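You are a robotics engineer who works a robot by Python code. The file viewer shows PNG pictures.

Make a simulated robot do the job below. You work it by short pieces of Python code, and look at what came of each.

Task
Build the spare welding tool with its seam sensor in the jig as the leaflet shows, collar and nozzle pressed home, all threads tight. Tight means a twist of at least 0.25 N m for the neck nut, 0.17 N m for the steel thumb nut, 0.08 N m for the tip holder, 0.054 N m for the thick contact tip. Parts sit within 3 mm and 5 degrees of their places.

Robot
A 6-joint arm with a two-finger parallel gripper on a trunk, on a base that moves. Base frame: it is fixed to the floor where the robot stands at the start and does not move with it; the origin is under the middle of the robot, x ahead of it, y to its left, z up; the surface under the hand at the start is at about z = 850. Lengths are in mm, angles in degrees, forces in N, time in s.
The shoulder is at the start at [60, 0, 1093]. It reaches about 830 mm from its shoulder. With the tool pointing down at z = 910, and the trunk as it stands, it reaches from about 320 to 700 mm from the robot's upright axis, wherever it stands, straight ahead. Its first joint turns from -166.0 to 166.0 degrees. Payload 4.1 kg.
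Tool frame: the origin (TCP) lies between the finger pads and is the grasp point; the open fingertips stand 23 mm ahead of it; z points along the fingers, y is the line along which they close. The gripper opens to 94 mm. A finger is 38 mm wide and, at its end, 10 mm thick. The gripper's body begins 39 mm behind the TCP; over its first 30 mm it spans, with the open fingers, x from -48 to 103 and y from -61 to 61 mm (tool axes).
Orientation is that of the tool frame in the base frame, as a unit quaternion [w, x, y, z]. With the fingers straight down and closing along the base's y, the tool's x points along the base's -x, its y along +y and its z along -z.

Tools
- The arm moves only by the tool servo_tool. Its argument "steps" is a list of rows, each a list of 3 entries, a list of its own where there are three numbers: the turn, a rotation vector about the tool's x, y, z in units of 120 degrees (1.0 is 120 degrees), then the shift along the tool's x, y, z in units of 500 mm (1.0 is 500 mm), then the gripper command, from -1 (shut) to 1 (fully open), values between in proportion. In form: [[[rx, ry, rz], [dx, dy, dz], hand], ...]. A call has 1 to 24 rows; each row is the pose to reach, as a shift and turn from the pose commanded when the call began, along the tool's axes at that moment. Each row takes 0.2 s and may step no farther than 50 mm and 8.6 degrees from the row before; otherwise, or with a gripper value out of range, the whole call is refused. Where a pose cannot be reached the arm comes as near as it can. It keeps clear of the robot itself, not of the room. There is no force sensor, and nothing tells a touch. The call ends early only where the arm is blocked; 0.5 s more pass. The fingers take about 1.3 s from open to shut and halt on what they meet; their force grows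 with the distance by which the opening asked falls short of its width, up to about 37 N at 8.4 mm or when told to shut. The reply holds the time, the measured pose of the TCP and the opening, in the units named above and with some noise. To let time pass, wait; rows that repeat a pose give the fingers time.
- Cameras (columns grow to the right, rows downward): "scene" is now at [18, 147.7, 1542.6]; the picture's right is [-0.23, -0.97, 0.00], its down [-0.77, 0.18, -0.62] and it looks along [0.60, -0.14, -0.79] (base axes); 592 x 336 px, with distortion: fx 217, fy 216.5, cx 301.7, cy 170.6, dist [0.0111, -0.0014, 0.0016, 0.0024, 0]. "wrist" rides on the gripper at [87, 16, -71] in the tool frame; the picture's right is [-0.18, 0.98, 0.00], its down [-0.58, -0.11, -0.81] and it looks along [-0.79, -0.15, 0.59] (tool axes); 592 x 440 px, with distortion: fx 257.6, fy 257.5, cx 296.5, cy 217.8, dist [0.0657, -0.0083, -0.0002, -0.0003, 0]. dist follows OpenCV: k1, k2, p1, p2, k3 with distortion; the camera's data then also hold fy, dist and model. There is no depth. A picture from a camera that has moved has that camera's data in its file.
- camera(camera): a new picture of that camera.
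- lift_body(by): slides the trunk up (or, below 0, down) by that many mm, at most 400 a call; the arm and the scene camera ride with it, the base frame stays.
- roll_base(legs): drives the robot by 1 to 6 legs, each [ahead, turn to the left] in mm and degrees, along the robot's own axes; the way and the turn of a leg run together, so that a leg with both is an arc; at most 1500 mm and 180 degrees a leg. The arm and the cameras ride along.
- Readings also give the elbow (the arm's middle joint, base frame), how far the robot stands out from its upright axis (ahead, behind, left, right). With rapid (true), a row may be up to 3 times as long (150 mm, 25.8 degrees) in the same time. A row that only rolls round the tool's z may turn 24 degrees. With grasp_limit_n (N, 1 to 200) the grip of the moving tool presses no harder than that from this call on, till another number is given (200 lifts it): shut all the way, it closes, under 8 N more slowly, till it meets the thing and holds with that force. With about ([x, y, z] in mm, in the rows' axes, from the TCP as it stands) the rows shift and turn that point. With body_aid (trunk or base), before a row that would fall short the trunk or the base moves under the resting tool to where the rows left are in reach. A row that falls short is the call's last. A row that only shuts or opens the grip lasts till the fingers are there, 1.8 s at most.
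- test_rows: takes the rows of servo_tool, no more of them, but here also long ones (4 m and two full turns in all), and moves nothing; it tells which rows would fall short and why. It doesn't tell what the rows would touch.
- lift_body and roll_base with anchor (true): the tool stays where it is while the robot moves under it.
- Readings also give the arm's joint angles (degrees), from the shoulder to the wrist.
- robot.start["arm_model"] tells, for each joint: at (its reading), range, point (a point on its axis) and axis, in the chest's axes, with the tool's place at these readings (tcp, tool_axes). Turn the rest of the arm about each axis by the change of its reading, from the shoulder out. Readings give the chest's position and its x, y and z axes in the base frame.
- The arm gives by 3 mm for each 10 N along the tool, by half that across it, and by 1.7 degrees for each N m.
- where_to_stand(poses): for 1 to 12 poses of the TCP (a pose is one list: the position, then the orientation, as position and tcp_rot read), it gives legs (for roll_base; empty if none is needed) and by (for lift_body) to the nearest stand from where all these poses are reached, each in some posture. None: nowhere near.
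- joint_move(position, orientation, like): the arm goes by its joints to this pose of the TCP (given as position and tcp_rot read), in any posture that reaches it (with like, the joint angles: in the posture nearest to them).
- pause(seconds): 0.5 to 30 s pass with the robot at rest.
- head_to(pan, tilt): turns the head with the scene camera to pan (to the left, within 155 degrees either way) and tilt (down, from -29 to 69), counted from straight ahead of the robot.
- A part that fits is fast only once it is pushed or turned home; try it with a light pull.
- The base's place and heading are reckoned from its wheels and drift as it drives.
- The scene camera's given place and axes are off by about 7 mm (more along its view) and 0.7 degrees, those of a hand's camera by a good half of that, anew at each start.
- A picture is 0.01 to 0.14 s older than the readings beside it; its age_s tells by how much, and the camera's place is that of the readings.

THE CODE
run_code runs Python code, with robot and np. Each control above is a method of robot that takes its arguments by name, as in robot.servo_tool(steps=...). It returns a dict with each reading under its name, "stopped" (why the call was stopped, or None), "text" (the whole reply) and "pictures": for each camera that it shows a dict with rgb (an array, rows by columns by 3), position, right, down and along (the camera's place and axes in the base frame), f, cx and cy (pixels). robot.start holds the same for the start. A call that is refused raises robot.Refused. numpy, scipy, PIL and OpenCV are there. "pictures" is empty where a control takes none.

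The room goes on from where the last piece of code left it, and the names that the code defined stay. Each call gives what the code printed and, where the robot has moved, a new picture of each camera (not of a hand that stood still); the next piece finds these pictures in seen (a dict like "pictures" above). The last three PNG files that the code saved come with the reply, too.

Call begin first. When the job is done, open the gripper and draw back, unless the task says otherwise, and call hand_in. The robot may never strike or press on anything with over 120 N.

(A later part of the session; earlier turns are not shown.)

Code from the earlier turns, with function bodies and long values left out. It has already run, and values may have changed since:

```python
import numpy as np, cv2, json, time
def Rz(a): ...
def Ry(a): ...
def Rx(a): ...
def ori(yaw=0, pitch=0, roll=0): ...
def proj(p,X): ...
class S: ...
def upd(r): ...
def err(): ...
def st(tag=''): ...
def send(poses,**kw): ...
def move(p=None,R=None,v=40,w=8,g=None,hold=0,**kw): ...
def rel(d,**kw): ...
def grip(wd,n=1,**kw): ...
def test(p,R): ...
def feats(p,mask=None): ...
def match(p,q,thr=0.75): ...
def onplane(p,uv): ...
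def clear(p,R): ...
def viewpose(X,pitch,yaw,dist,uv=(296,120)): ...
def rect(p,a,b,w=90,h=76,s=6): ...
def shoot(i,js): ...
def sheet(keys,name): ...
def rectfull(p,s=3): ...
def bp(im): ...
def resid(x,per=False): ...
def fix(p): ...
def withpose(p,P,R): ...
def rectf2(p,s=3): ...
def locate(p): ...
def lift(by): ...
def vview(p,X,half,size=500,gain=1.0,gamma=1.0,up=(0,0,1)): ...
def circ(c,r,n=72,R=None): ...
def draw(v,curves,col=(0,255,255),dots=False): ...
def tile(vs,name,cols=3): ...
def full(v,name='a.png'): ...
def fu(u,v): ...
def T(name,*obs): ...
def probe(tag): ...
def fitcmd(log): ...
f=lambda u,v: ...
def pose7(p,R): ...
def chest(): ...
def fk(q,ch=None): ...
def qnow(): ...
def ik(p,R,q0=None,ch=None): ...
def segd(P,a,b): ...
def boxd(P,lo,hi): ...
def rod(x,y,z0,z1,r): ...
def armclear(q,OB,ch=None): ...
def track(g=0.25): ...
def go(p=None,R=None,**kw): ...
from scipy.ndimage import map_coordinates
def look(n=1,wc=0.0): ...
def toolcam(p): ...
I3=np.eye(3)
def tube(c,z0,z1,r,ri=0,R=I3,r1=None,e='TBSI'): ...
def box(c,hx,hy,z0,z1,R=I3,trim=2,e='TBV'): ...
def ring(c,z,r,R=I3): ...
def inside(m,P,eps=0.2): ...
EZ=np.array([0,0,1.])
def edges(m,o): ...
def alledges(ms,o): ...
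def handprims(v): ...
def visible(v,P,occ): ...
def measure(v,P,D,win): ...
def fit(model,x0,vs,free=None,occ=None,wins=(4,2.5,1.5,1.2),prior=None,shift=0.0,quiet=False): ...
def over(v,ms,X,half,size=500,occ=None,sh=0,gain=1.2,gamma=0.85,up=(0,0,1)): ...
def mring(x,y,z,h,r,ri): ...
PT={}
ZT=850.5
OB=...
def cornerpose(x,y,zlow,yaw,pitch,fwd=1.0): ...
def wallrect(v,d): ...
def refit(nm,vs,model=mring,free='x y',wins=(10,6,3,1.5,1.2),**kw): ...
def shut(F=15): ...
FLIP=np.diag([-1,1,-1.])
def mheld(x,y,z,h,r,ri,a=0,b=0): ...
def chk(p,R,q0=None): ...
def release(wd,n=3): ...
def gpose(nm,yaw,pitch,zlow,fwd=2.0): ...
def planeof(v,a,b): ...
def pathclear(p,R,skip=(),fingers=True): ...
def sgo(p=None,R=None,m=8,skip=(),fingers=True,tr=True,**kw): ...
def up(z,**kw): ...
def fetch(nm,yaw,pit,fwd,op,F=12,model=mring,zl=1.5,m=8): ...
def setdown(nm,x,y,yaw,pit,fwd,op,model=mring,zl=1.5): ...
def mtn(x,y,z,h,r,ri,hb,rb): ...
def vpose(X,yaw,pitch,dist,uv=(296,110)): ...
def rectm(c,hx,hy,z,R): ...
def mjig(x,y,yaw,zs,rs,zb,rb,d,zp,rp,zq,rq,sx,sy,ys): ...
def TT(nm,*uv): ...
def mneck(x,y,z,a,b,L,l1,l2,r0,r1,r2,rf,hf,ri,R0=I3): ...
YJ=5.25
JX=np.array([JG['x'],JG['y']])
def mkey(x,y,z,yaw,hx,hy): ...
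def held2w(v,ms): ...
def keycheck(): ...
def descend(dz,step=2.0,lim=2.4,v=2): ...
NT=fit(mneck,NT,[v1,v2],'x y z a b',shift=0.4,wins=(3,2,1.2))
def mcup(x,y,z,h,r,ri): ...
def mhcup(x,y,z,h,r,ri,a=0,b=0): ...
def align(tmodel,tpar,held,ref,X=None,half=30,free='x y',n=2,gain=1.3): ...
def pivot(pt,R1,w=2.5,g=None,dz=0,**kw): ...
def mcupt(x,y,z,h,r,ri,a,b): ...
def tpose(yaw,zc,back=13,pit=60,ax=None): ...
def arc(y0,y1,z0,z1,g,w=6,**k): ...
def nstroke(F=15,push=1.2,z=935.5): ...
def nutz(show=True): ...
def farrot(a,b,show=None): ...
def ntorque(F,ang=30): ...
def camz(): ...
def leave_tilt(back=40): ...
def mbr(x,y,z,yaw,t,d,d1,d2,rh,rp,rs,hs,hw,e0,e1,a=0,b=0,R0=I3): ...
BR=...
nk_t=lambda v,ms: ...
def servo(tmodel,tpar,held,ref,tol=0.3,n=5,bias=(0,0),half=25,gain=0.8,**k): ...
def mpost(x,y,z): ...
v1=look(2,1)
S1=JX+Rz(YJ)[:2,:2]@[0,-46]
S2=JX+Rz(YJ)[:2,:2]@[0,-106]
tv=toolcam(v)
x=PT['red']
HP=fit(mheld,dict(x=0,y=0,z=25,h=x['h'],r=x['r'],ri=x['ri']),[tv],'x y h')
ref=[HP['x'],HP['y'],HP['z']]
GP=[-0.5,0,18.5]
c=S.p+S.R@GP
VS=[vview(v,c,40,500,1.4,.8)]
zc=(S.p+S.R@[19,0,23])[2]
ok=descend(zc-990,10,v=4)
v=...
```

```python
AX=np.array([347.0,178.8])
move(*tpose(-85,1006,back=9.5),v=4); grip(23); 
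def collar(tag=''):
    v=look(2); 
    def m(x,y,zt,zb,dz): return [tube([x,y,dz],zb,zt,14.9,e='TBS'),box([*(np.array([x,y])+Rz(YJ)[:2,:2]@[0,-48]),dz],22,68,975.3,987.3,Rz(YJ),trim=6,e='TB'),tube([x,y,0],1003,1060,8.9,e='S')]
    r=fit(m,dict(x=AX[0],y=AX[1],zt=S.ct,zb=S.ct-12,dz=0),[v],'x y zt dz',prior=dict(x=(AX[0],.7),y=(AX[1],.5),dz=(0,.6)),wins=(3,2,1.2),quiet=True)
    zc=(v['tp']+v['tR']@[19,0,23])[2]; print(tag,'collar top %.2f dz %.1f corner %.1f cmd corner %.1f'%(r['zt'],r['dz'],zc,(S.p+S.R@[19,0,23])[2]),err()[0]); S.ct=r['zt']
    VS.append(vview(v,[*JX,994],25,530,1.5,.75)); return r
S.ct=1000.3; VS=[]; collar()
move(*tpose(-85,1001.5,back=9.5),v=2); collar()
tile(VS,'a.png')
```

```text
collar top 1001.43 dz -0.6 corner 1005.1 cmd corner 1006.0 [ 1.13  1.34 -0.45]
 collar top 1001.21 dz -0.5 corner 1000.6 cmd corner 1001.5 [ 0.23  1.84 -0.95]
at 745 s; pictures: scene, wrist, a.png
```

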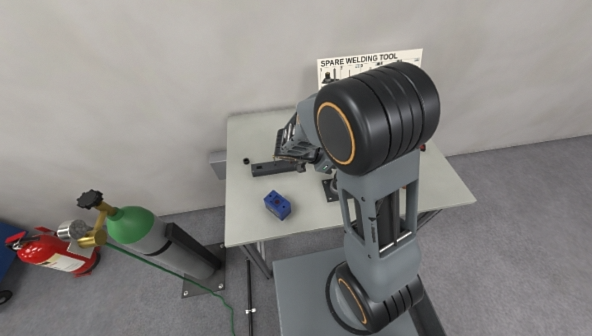

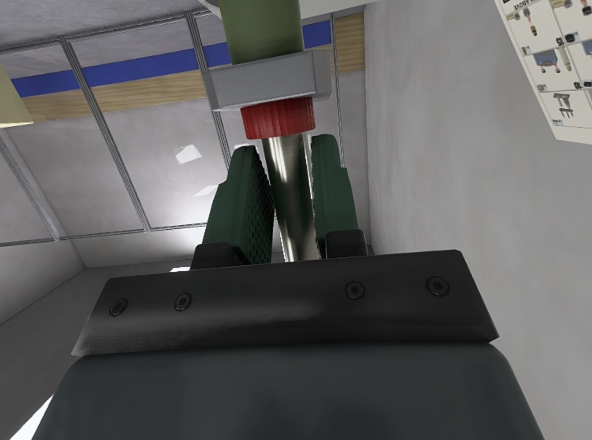

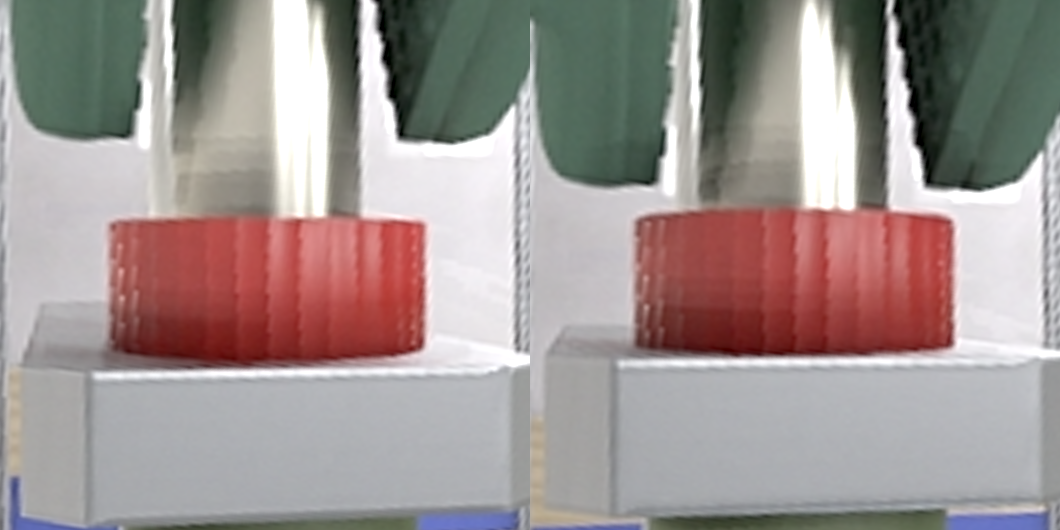

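```python
def redgap(v):
    o=v['position']; u=np.r_[(o[:2]-AX)/np.linalg.norm(o[:2]-AX),0]; t=np.cross(EZ,u); zs=np.arange(980,1006,0.05); out=[]
    for a in np.radians(np.arange(-20,21,4)):
        P=np.r_[AX,0]+14.9*(u*np.cos(a)+t*np.sin(a))+zs[:,None]*EZ; uv=proj(v,P)
        out.append(map_coordinates(v['rgb'][...,1],[uv[:,1],uv[:,0]],order=3))
    g=np.mean(out,0); g=g[10:]-g[:-10]; z=zs[5:-5]
    top=z[(z>994)][g[z>994].argmax()]
    zs=np.arange(970,980,0.05); out=[]
    for a in np.arange(-10,11,2):
        P=np.r_[AX,0]+Rz(YJ)@[a,20,0]+zs[:,None]*EZ; uv=proj(v,P); out.append(map_coordinates(v['rgb'][...,2],[uv[:,1],uv[:,0]],order=3))
    g=np.mean(out,0); g=g[10:]-g[:-10]; bot=zs[5:-5][g.argmax()]
    return top-bot
VS=[]; grip(21)
for zc in (1000,998,996,994,992,990,988):
    move(*tpose(-85,zc,back=8.5),v=1); v=look(); lag=(v['tp']+v['tR']@[19,0,23])[2]-zc
    print(zc,'lag %.1f'%lag,'top above bracket underside %.2f'%redgap(v),err(),S.w); VS.append(vview(v,[*JX,994],25,400,1.5,.75))
    if lag>7: break
move(*tpose(-85,1002,back=9.5),v=2); v=look(); print('%.2f'%redgap(v)); VS.append(vview(v,[*JX,994],25,400,1.5,.75))
tile(VS,'a.png',4)
```

```text
1000 lag -0.3 top above bracket underside 23.80 (array([-0.16,  0.23, -0.75]), array([ 0.26,  0.21, -0.44])) 20.6
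998 lag 0.4 top above bracket underside 23.30 (array([-0.16,  0.83, -0.25]), array([ 0.04,  0.14, -0.22])) 20.6
996 lag 2.5 top above bracket underside 23.85 (array([-0.26,  0.63,  1.85]), array([ 0.05,  0.  , -0.13])) 20.6
994 lag 3.7 top above bracket underside 23.75 (array([0.14, 1.33, 3.65]), array([-0.42, -0.07, -0.38])) 20.6
992 lag 6.9 top above bracket underside 23.95 (array([-0.36,  2.93,  6.35]), array([-0.35, -0.14, -0.34])) 20.6
990 lag 8.8 top above bracket underside 23.95 (array([-0.46,  3.13,  8.35]), array([-0.6 , -0.26, -0.37])) 20.6
24.15
at 751 s; pictures: scene, wrist, a.png
```

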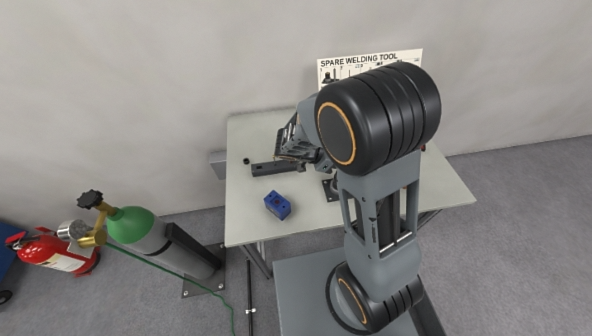

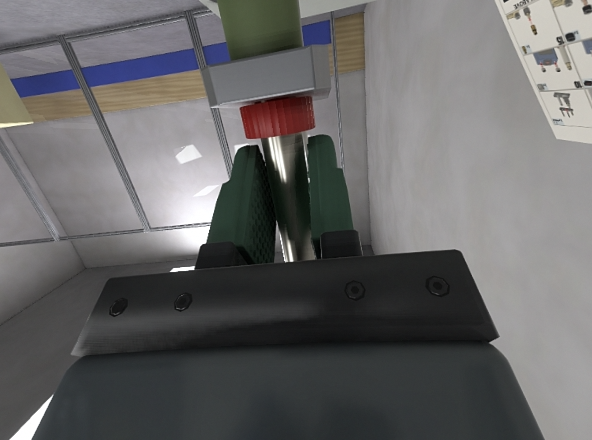

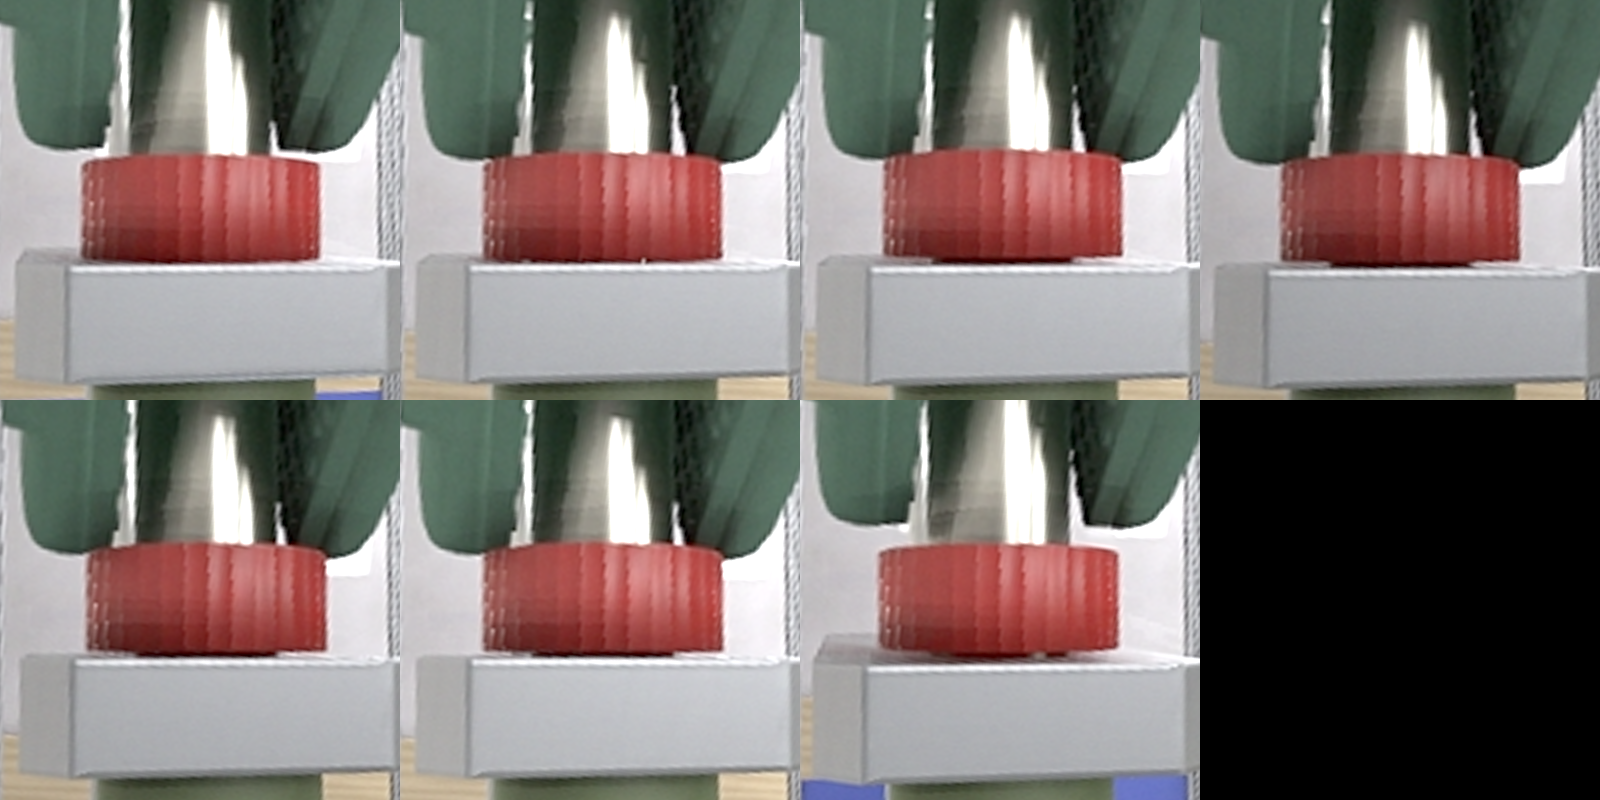

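```python
VS=[]; grip(42); move(*tpose(-85,988.5,back=9.5),v=3); v=look(); VS.append(vview(v,[*JX,994],25,400,1.5,.75))
print(shut(15)); rel([0,0,3],v=1); v=look(); print('%.2f'%redgap(v),err()); VS.append(vview(v,[*JX,994],25,400,1.5,.75))
rel([0,0,2],v=1); v=look(); print('%.2f'%redgap(v),err()); VS.append(vview(v,[*JX,994],25,400,1.5,.75))
rel([0,0,-1.5],v=1); release(42); move(*tpose(-85,1002,back=9.5),v=3); v=look(); print('%.2f'%redgap(v)); VS.append(vview(v,[*JX,994],25,400,1.5,.75))
tile(VS,'a.png',4)
```

```text
28.9
27.80 (array([-0.17,  0.34,  0.45]), array([ 0.15,  0.18, -0.33]))
28.95 (array([1.43, 0.54, 0.85]), array([ 0.15,  0.18, -0.33]))
23.25
at 760 s; pictures: scene, wrist, a.png
```

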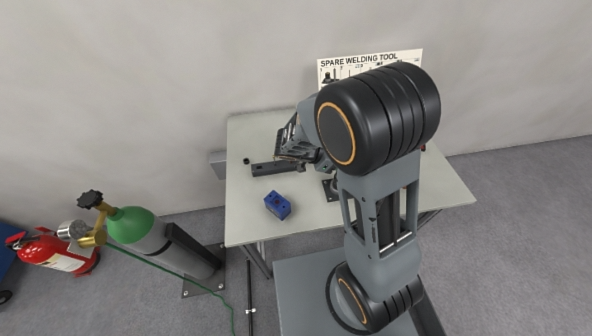

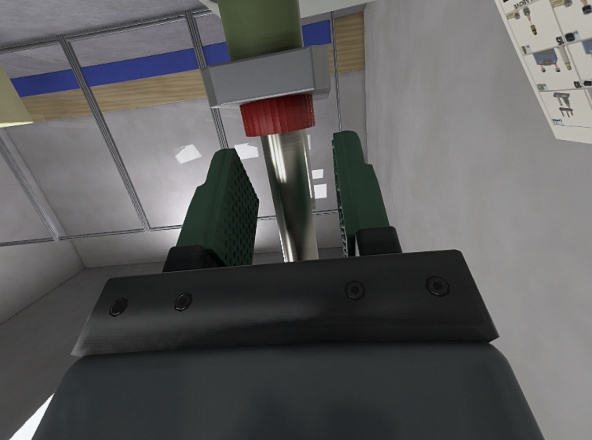

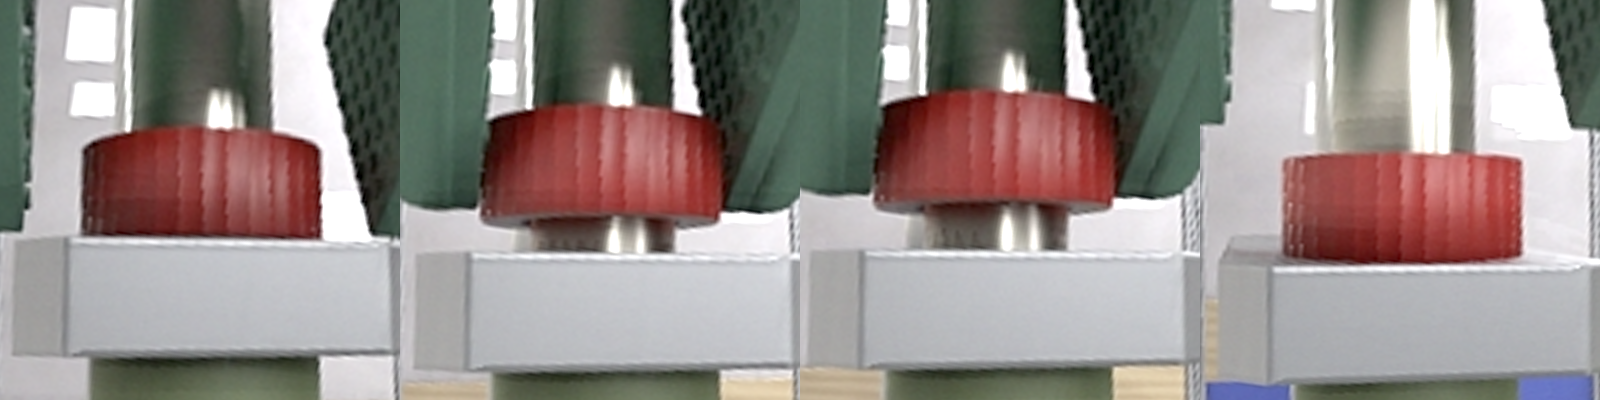

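```python
VS=[]; move(*tpose(-85,1003,back=8.5),v=3); grip(21)
for zc in (1000,998,997,996,994,992):
    move(*tpose(-85,zc,back=8.5),v=1); v=look(); lag=(v['tp']+v['tR']@[19,0,23])[2]-zc
    print(zc,'lag %.1f'%lag,'top above bracket underside %.2f'%redgap(v)); VS.append(vview(v,[*JX,994],25,400,1.5,.75))
move(*tpose(-85,1002,back=9.5),v=1.5); v=look(); print('%.2f'%redgap(v)); VS.append(vview(v,[*JX,994],25,400,1.5,.75))
upd(robot.pause(seconds=3)); v=look(); print('%.2f'%redgap(v)); VS.append(vview(v,[*JX,994],25,400,1.5,.75))
tile(VS,'a.png',4)
```

```text
1000 lag 0.2 top above bracket underside 24.05
998 lag 1.0 top above bracket underside 23.20
997 lag 2.3 top above bracket underside 24.00
996 lag 3.2 top above bracket underside 24.65
994 lag 4.5 top above bracket underside 24.35
992 lag 6.4 top above bracket underside 24.60
24.15
24.20
at 772 s; pictures: scene, wrist, a.png
```

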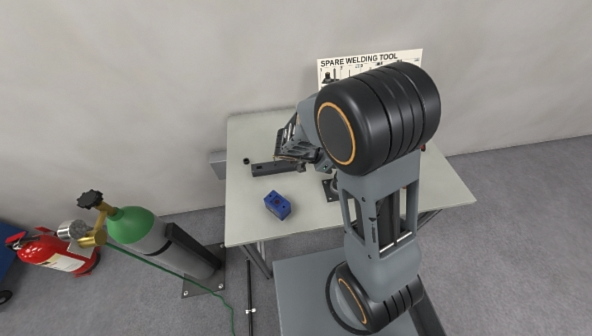

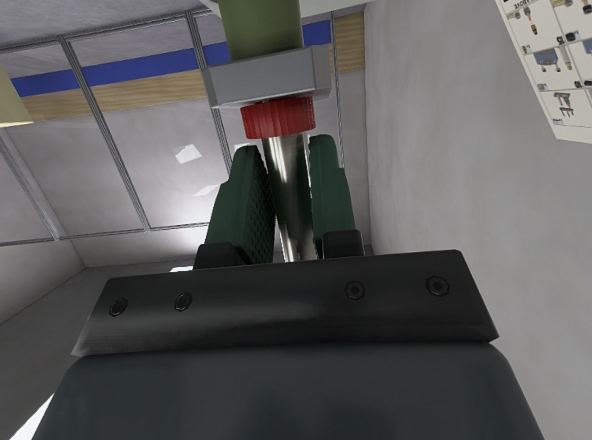

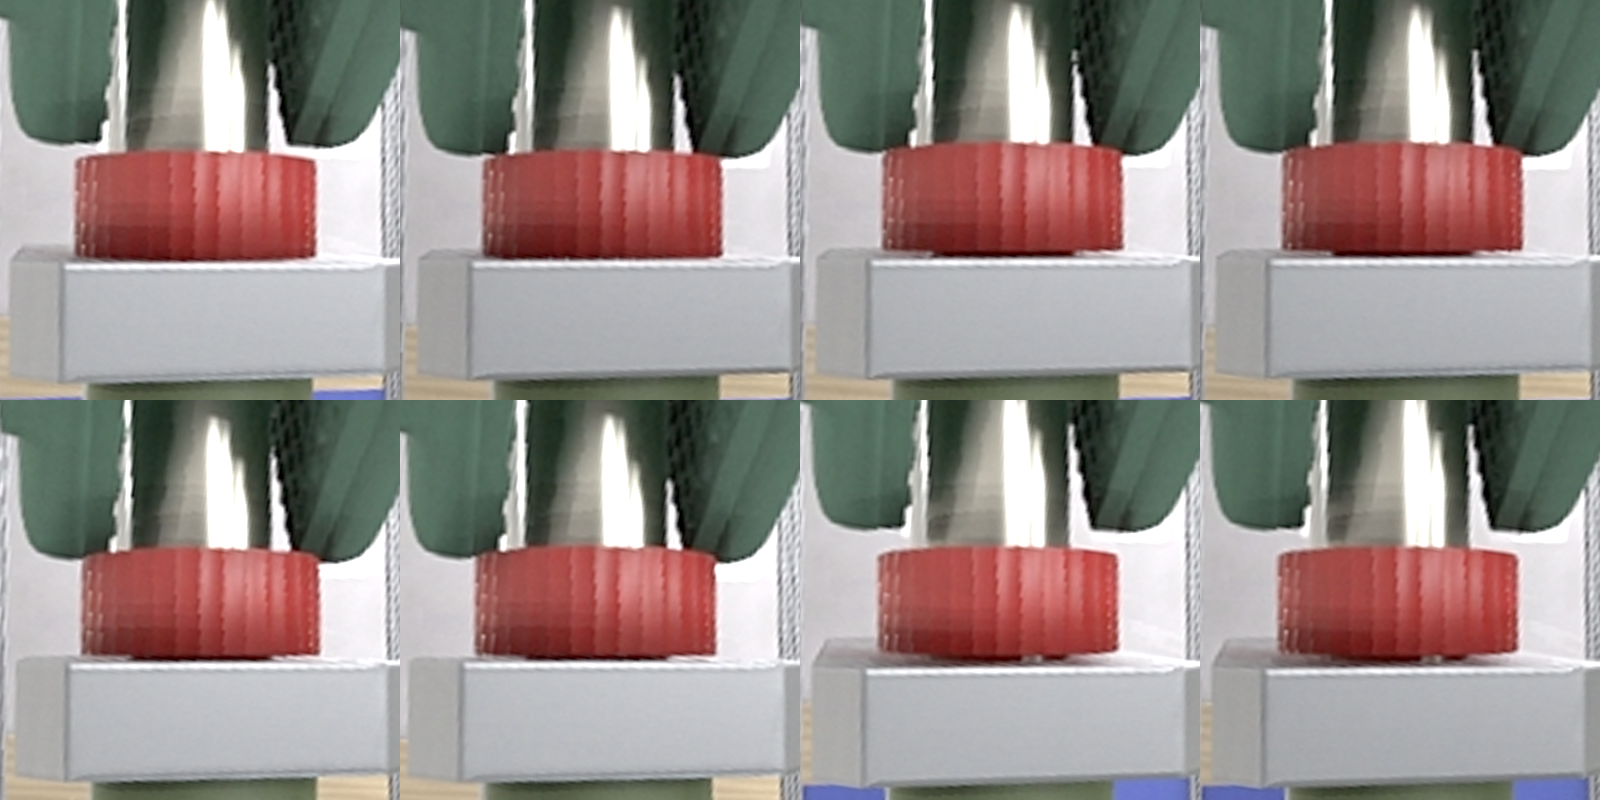

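```python
grip(30); leave_tilt(); grip(70); sgo([450,280,1150],ori(0,0)); sgo([580,272,1000]); sgo([585,272,950]); G1=look(1,1)
sgo([590,300,950],ori(-70,10)); G2=look(1,1)
VV=[vview(v,[590,272,855],60,800,1.2,.9) for v in (G1,G2)]; tile(VV,'a.png')
```

```text
at 783 s; pictures: scene, wrist, a.png
```

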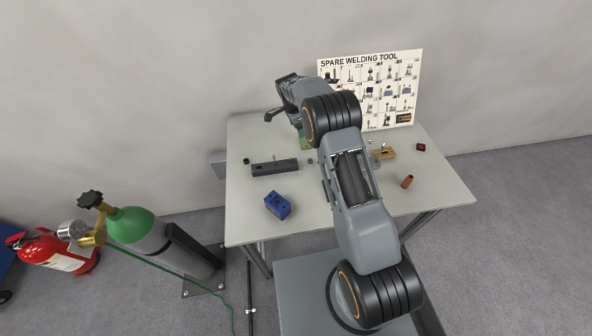

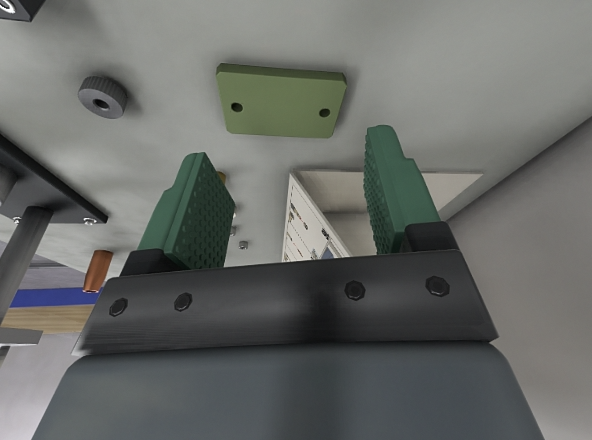

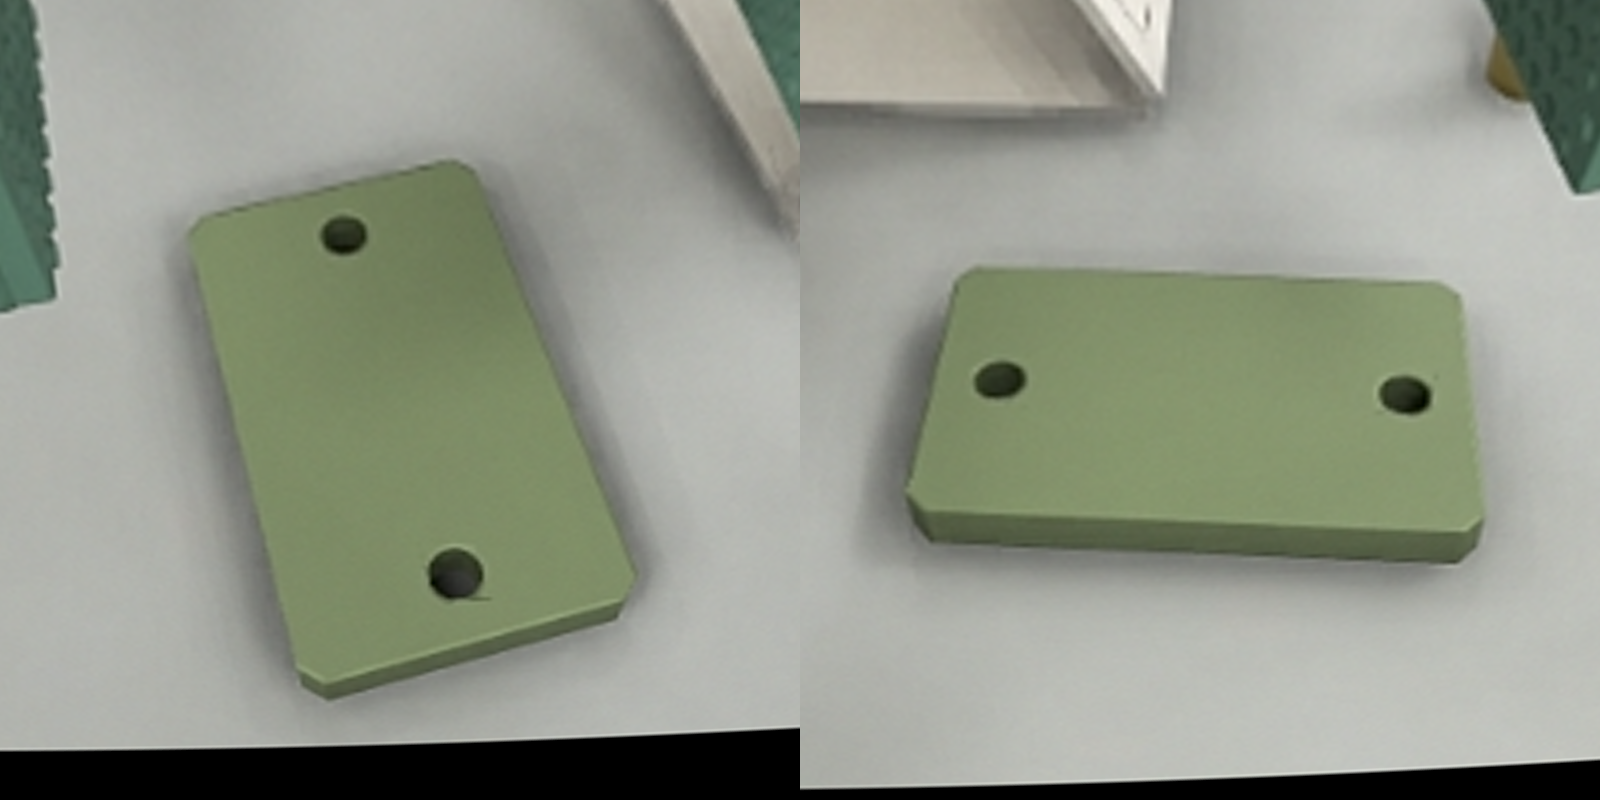

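```python
a=TT('h1',(344,234),(1000,380)); b=TT('h2',(456,573),(1405,394)); c=(a+b)/2; print(np.linalg.norm(a-b))
def mpl(x,y,z,yaw,t,hx,hy,d,rh,a=0,b=0,R0=I3):
    R=Rx(a)@Ry(b)@R0@Rz(yaw); c=np.array([x,y,z])
    return [box(c,hx,hy,0,t,R,trim=4,e='TB'),ring(c+R@[d,0,0],t,rh,R),ring(c-R@[d,0,0],t,rh,R)]
GPL=fit(mpl,dict(x=c[0],y=c[1],z=ZT,yaw=np.degrees(np.arctan2(a[1]-b[1],a[0]-b[0])),t=c[2]-ZT,hx=40,hy=22,d=30,rh=3.5),[G1,G2],'x y z yaw t hx hy d rh',shift=0.4,prior=dict(z=(ZT,0.4)))
tile([over(v,mpl(**GPL),c,55,700,sh=S.sh[k]) for k,v in enumerate((G1,G2))],'a.png')
for off in (0,6,10):
    R=ori(GPL['yaw'],0); p=np.array([GPL['x'],GPL['y'],ZT+24.5])+R@[off,0,0]; q,e=ik(p,R); cc=armclear(q,OB); print(off,e,sorted((v,k) for k,v in cc.items())[:3])
```

```text
h1 [619.43 274.9  858.49] [0.3 0.4]
h2 [559.8  270.38 858.75] [0. 0.]
59.79368236005806
{'x': 589.66, 'y': 272.68, 'z': 850.52, 'yaw': 4.34, 't': 7.96, 'hx': 39.77, 'hy': 24.0, 'd': 29.86, 'rh': 3.71} n [152, 140] mad 0.08 sh [[0.0, -0.0, -0.1], [-0.0, 0.0, 0.1]]
0 2.9491125657833327e-13 [((5, 'body'), 'leaf'), ((36, 'cam'), 'tip'), ((47, 'cam'), 'rack')]
6 3.4280421345911725e-13 [((6, 'body'), 'leaf'), ((35, 'cam'), 'tip'), ((47, 'cam'), 'rack')]
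10 1.8170353346078381e-13 [((7, 'body'), 'leaf'), ((34, 'cam'), 'tip'), ((47, 'cam'), 'rack')]
at 783 s; pictures: a.png
```

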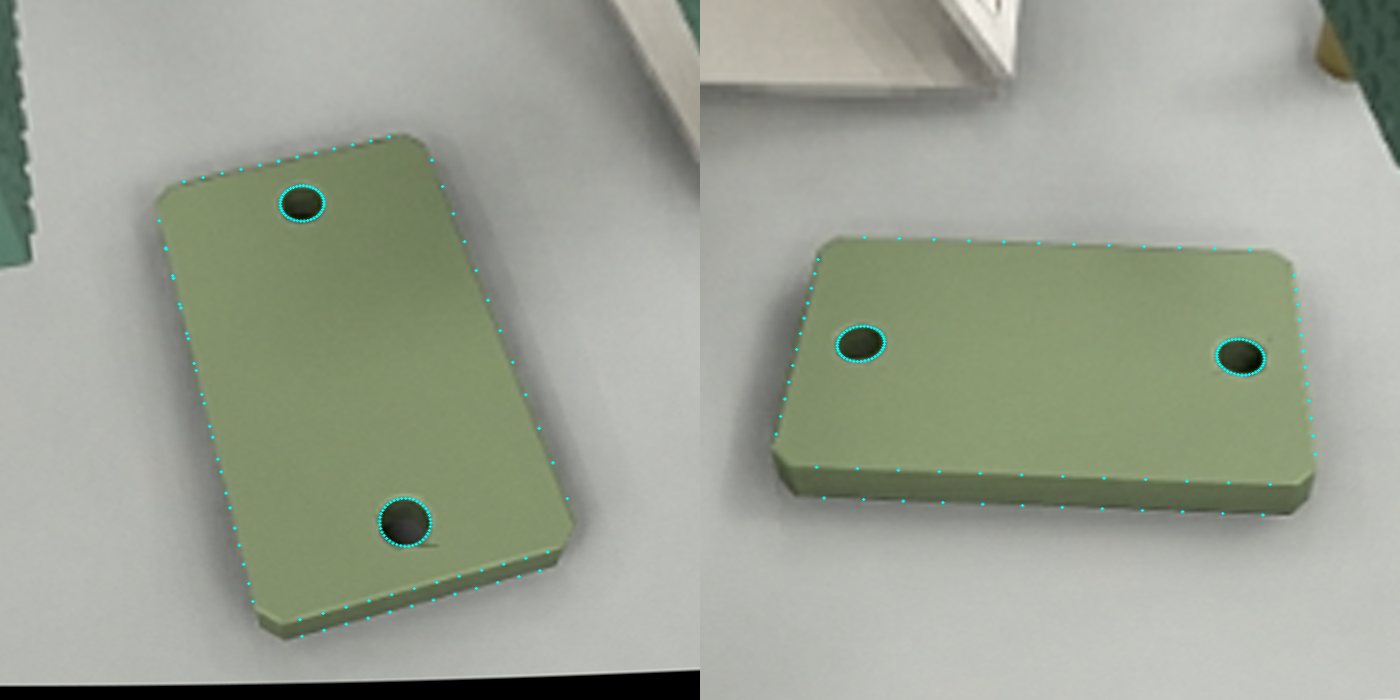

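```python
def pickplate(P,model,ztip,op,F=25,off=0,m=4,yawadd=0,hov=12,skip=()):
    def pose(P,z): R=ori(P['yaw']+yawadd,0); return np.array([P['x'],P['y'],z+23])+R@[off,0,0],R
    grip(op); p,R=pose(P,P['z']+P['t']+hov+20); sgo([p[0],p[1],max(S.p[2],p[2])],R,m=m,skip=skip); sgo(p,R,m=m,skip=skip)
    sgo(*pose(P,P['z']+P['t']+hov-8),m=m,v=8,skip=skip); v=look(1,1); P=fit(model,P,[v],'x y yaw',wins=(4,2,1.2))
    sgo(*pose(P,ztip),m=m,v=5,tr=False,skip=skip); va=look(1,1); print('width',shut(F)); zt=va['tp'][2]-P['z']
    rel([0,0,8],v=3); rel([0,0,25],v=8); v=look(2); tv=toolcam(v)
    Hh=fit(model,dict(P,x=-off,y=0,z=zt,yaw=-yawadd,R0=FLIP,a=0,b=0),[tv],'x y z yaw b',wins=(4,2,1.2,1.2),prior=dict(z=(zt,0.3),b=(0,0.4)))
    VS.append(over(tv,model(**Hh),[0,0,zt-5],55,700,up=(0,0,-1))); return Hh
VS=[]; sgo([580,290,960],ori(4,0))
HG=pickplate(GPL,mpl,ZT+1.5,62,off=3)
tile(VS,'b.png'); VS=[]
sgo([540,290,950]); sgo([500,280,1160]); 
Rt=ori(YJ+90-HG['yaw'],0); ref=np.array([HG['x'],HG['y'],HG['z']]); MC=JX+Rz(YJ)[:2,:2]@[0,-76]
p=np.r_[MC,0]-Rt@ref; sgo([p[0],p[1],1160],Rt); sgo([p[0],p[1],1076.5+HG['z']+35],v=10); v=look(2); 
def mstuds(x,y,z,yaw,zb=987.4):
    out=[]
    for s in (-30,30):
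        c=np.array([x,y,z])+Rz(yaw)@[0,s,0]; out+=[tube(c,zb-z,-1,2.9,e='S'),ring(c,0,2.2)]
    return out
SD=dict(x=MC[0],y=MC[1],z=1076.5,yaw=YJ)
d,t=align(mstuds,SD,mpl(**HG),ref,half=60,free='x y yaw')
tile(VS,'a.png')
```

```text
{'x': 589.27, 'y': 273.6, 'yaw': 4.4} n [140] mad 0.16
width 47.0
{'x': -3.32, 'y': 0.27, 'z': 23.94, 'yaw': -0.02, 'b': -0.03} n [123] mad 0.09
{'x': 351.2, 'y': 103.37, 'yaw': 10.14} n [56] mad 0.33
to go [ -3.06  -0.3  -34.97]
at 801 s; pictures: scene, wrist, b.png, a.png
```

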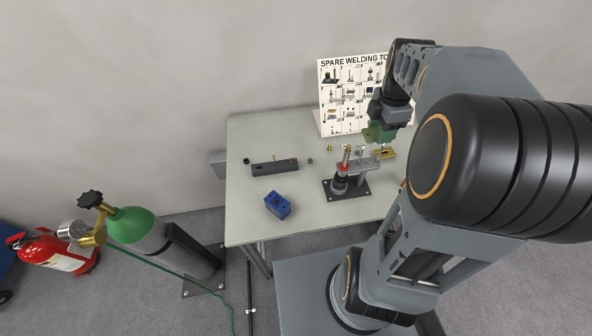

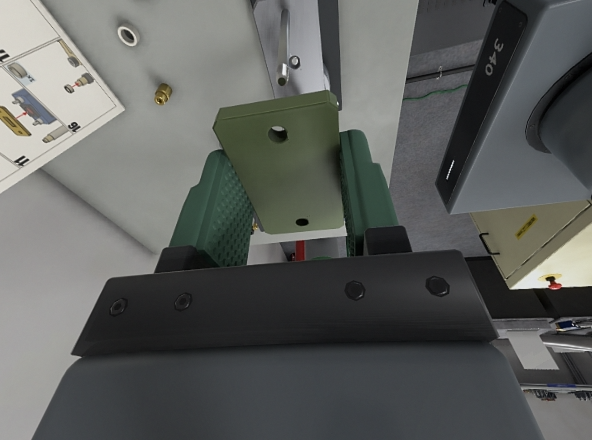

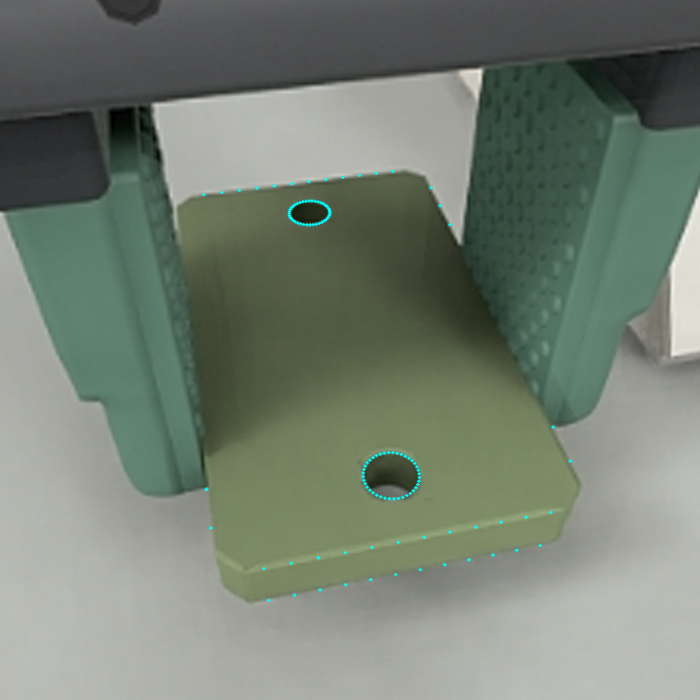

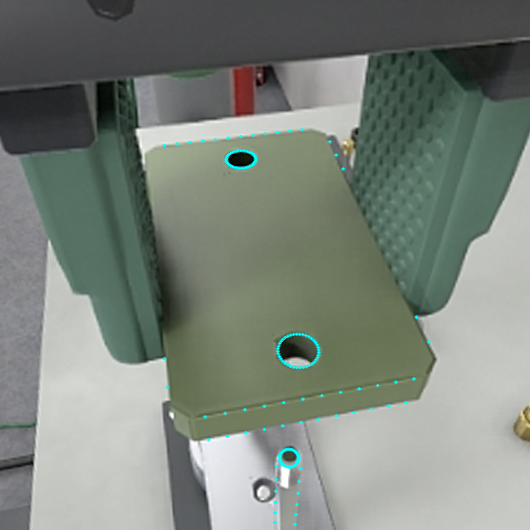

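```python
SD['yaw']=5.35; VS=[]
rel([0,0,-12],v=4); d,t=servo(mstuds,SD,mpl(**HG),ref,half=45,tol=0.35,n=4)
rel([0,0,d[2]+1.5],v=4); v=look(2); hw=held2w(v,mpl(**HG)); a=v['tp']+v['tR']@ref; print('plate',a,'studs',t)
VS.append(over(v,mstuds(**t)+hw,[*S2,1080],18,530))
tile(VS[-2:],'a.png')
```

```text
{'x': 353.47, 'y': 103.87} n [54] mad 0.22
to go [ -0.34   0.01 -24.3 ]
plate [ 354.15  103.54 1076.94] studs {'x': 353.4669181638969, 'y': 103.86837950695484, 'z': 1076.5, 'yaw': 5.35}
at 804 s; pictures: scene, wrist, a.png
```

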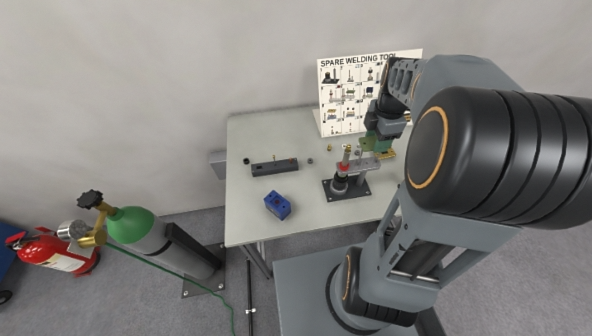

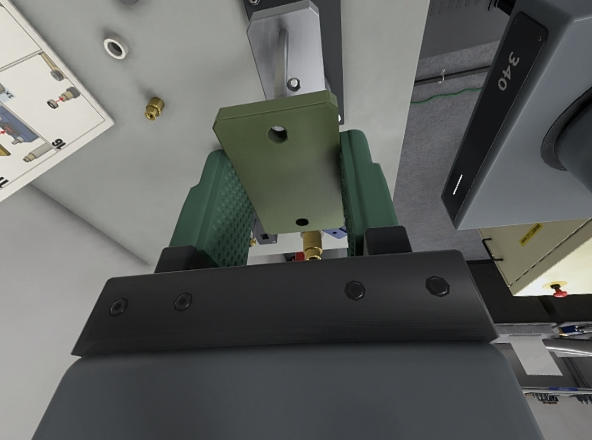

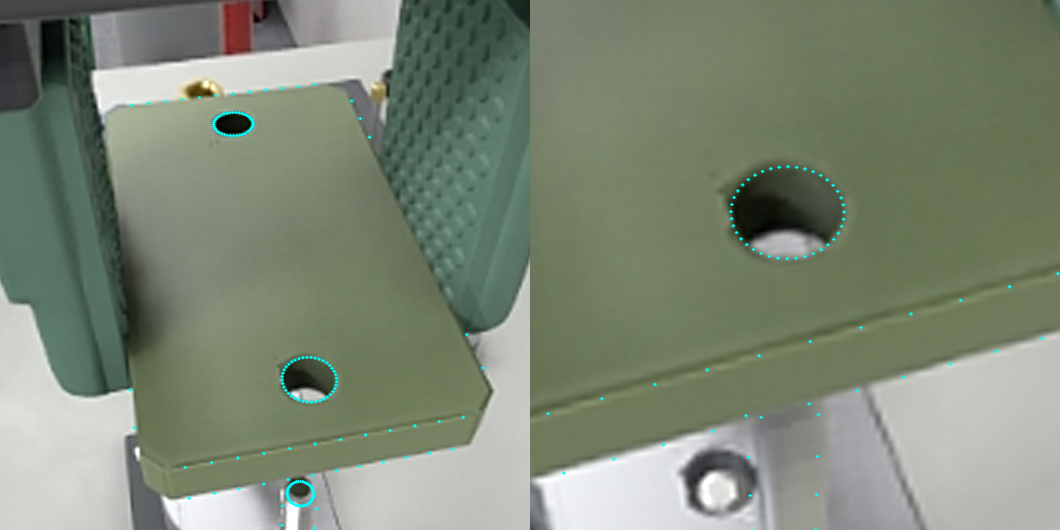

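```python
ok=descend(12,1.5,2.2); v=look(); tv=toolcam(v); print(ok,(v['tp']+v['tR']@ref))
fit(mpl,HG,[tv],'x y z yaw b',wins=(3,2,1.2))
tile([vview(v,[*MC,1075],50,700,1.3,.9)],'a.png')
```

```text
1099.2:(-0.8 0.5 -0.0) 1097.7:(-0.9 1.4 1.6) 1096.2:(-1.6 1.1 0.9) 1094.7:(-0.6 0.8 1.1) 1093.2:(1.5 -0.7 1.6) 1091.7:(-1.0 -0.3 -0.6) 1090.2:(-0.3 0.3 1.0) 1088.7:(-1.1 1.0 -0.3)
True [ 353.83  104.05 1064.75]
{'x': -3.8, 'y': 0.07, 'z': 24.42, 'yaw': -0.06, 'b': -0.13} n [115] mad 0.17
at 808 s; pictures: scene, wrist, a.png
```

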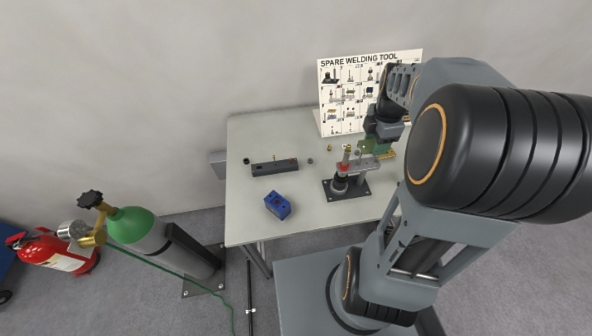

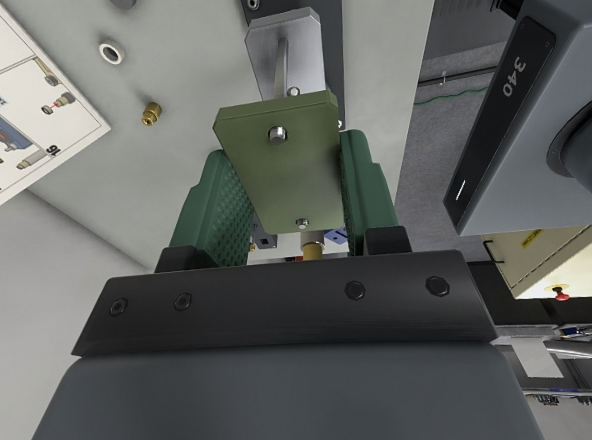

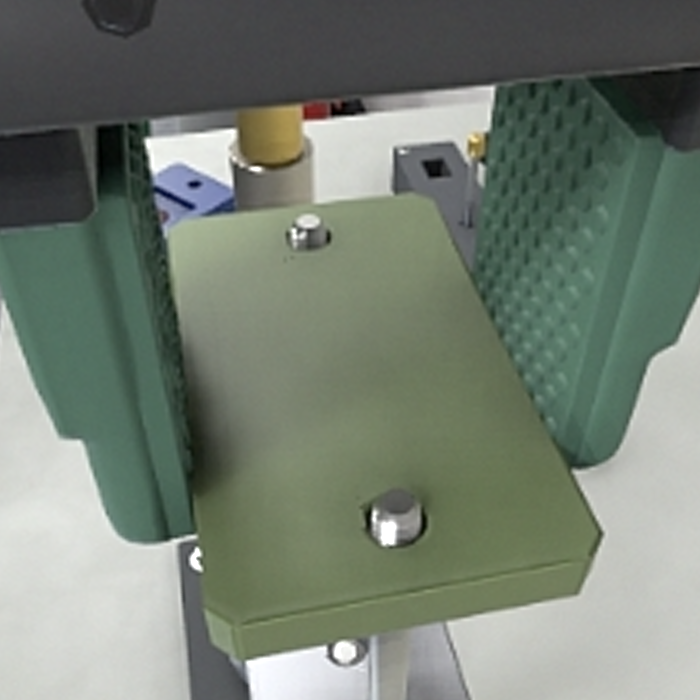

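```python
print(pathclear([S.p[0],S.p[1],1042],S.R,skip=('st1','st2')))
ok=descend(S.p[2]-1042,8,2.6,v=4)
if ok:
    release(60); v=look(); VS=[vview(v,[*MC,995],60,700,1.3,.9)]
    rel([0,0,75],v=12); go(); v=look(1,1)
    G=fit(mpl,dict(GPL,x=MC[0],y=MC[1],z=987.4,yaw=YJ+90),[v],'x y z yaw',wins=(4,2,1.2),prior=dict(x=(MC[0],.5),y=(MC[1],.5)))
    VS.append(over(v,mpl(**G),[*MC,995],60,700)); tile(VS,'a.png')
```

```text
(22, 'neck', 'body')
1080.7:(0.0 -0.0 0.6) 1072.7:(-1.0 -0.7 -0.0) 1064.7:(-0.6 0.1 0.6) 1056.7:(0.2 -0.2 1.0) 1048.7:(0.8 1.6 -1.6) 1042.0:(-0.9 0.9 -0.5)
{'x': 354.18, 'y': 103.21, 'z': 987.25, 'yaw': 95.26} n [129] mad 0.18
at 816 s; pictures: scene, wrist, a.png
```

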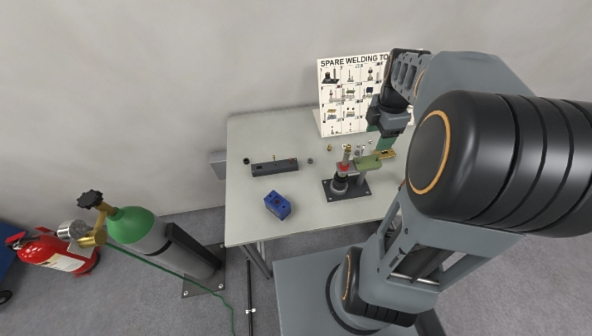

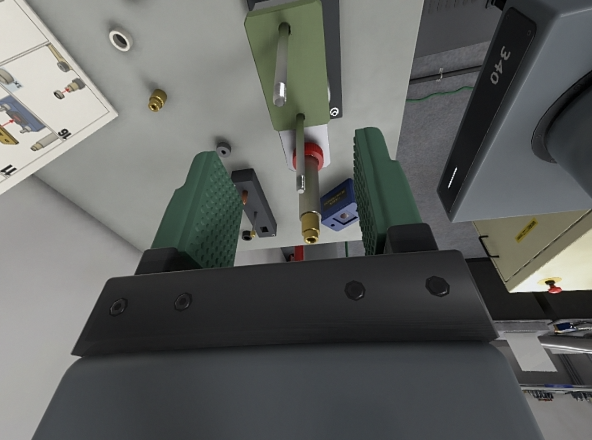

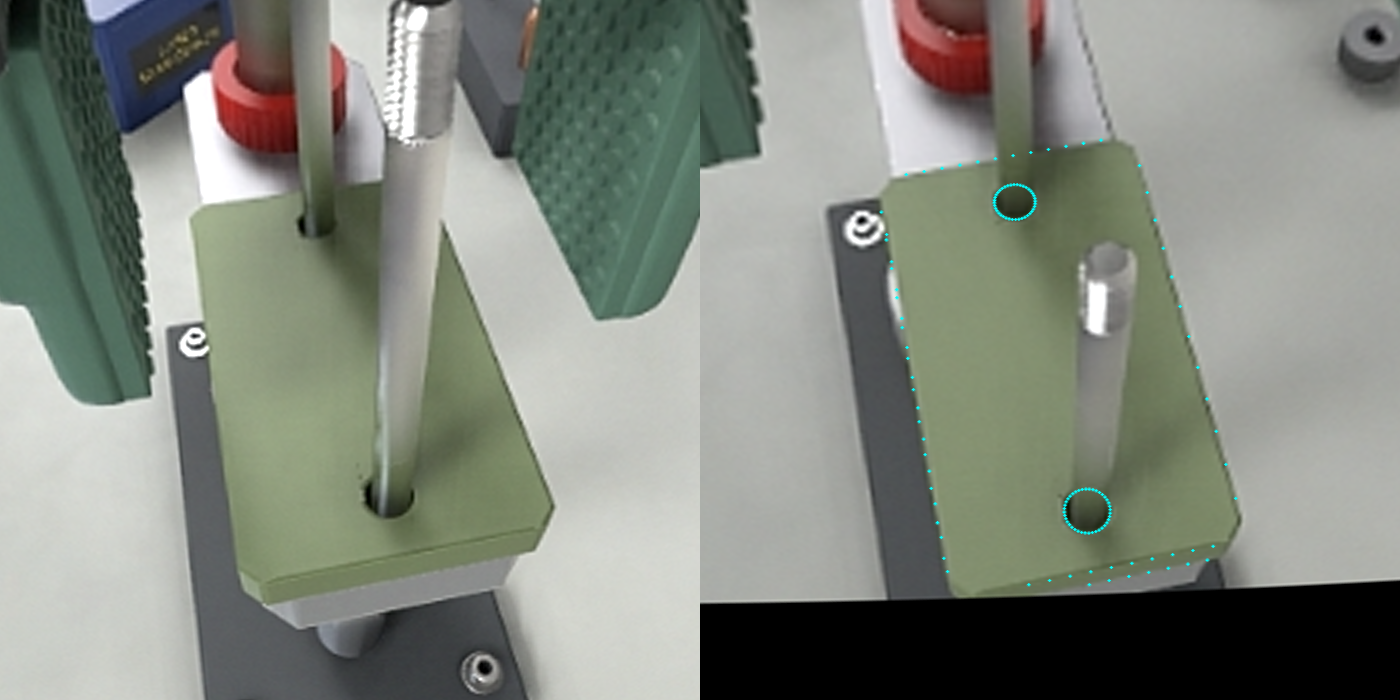

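```python
OB['gp']=np.array([np.r_[MC+Rz(YJ)[:2,:2]@[dx,s],991,5] for s in range(-36,37,6) for dx in (-19,-10,0,10,19)])
up(1160); grip(90); sgo([300,330,1160],ori(40,0))
SV=[]
for X,yaw,pit,dist,uv in (([285,400,890],40,0,215,(296,100)),([285,400,885],-25,22,200,(296,110)),([285,400,885],120,20,200,(296,110))):
    p,R=vpose(X,yaw,pit,dist,uv); up(1060); print(p,test([p[0],p[1],1060],R)[:50]); sgo([p[0],p[1],1060],R); sgo(p,R); SV.append(look(2,1))
VV=[vview(v,[285,400,885],65,800,1.3,0.85) for v in SV]; tile(VV,'a.png',2)
```

```text
[ 271.52  392.63 1007.55] every row is in reach
[240.41 423.74 973.74] every row is in reach
[306.35 357.69 975.44] every row is in reach
at 833 s; pictures: scene, wrist, a.png
```

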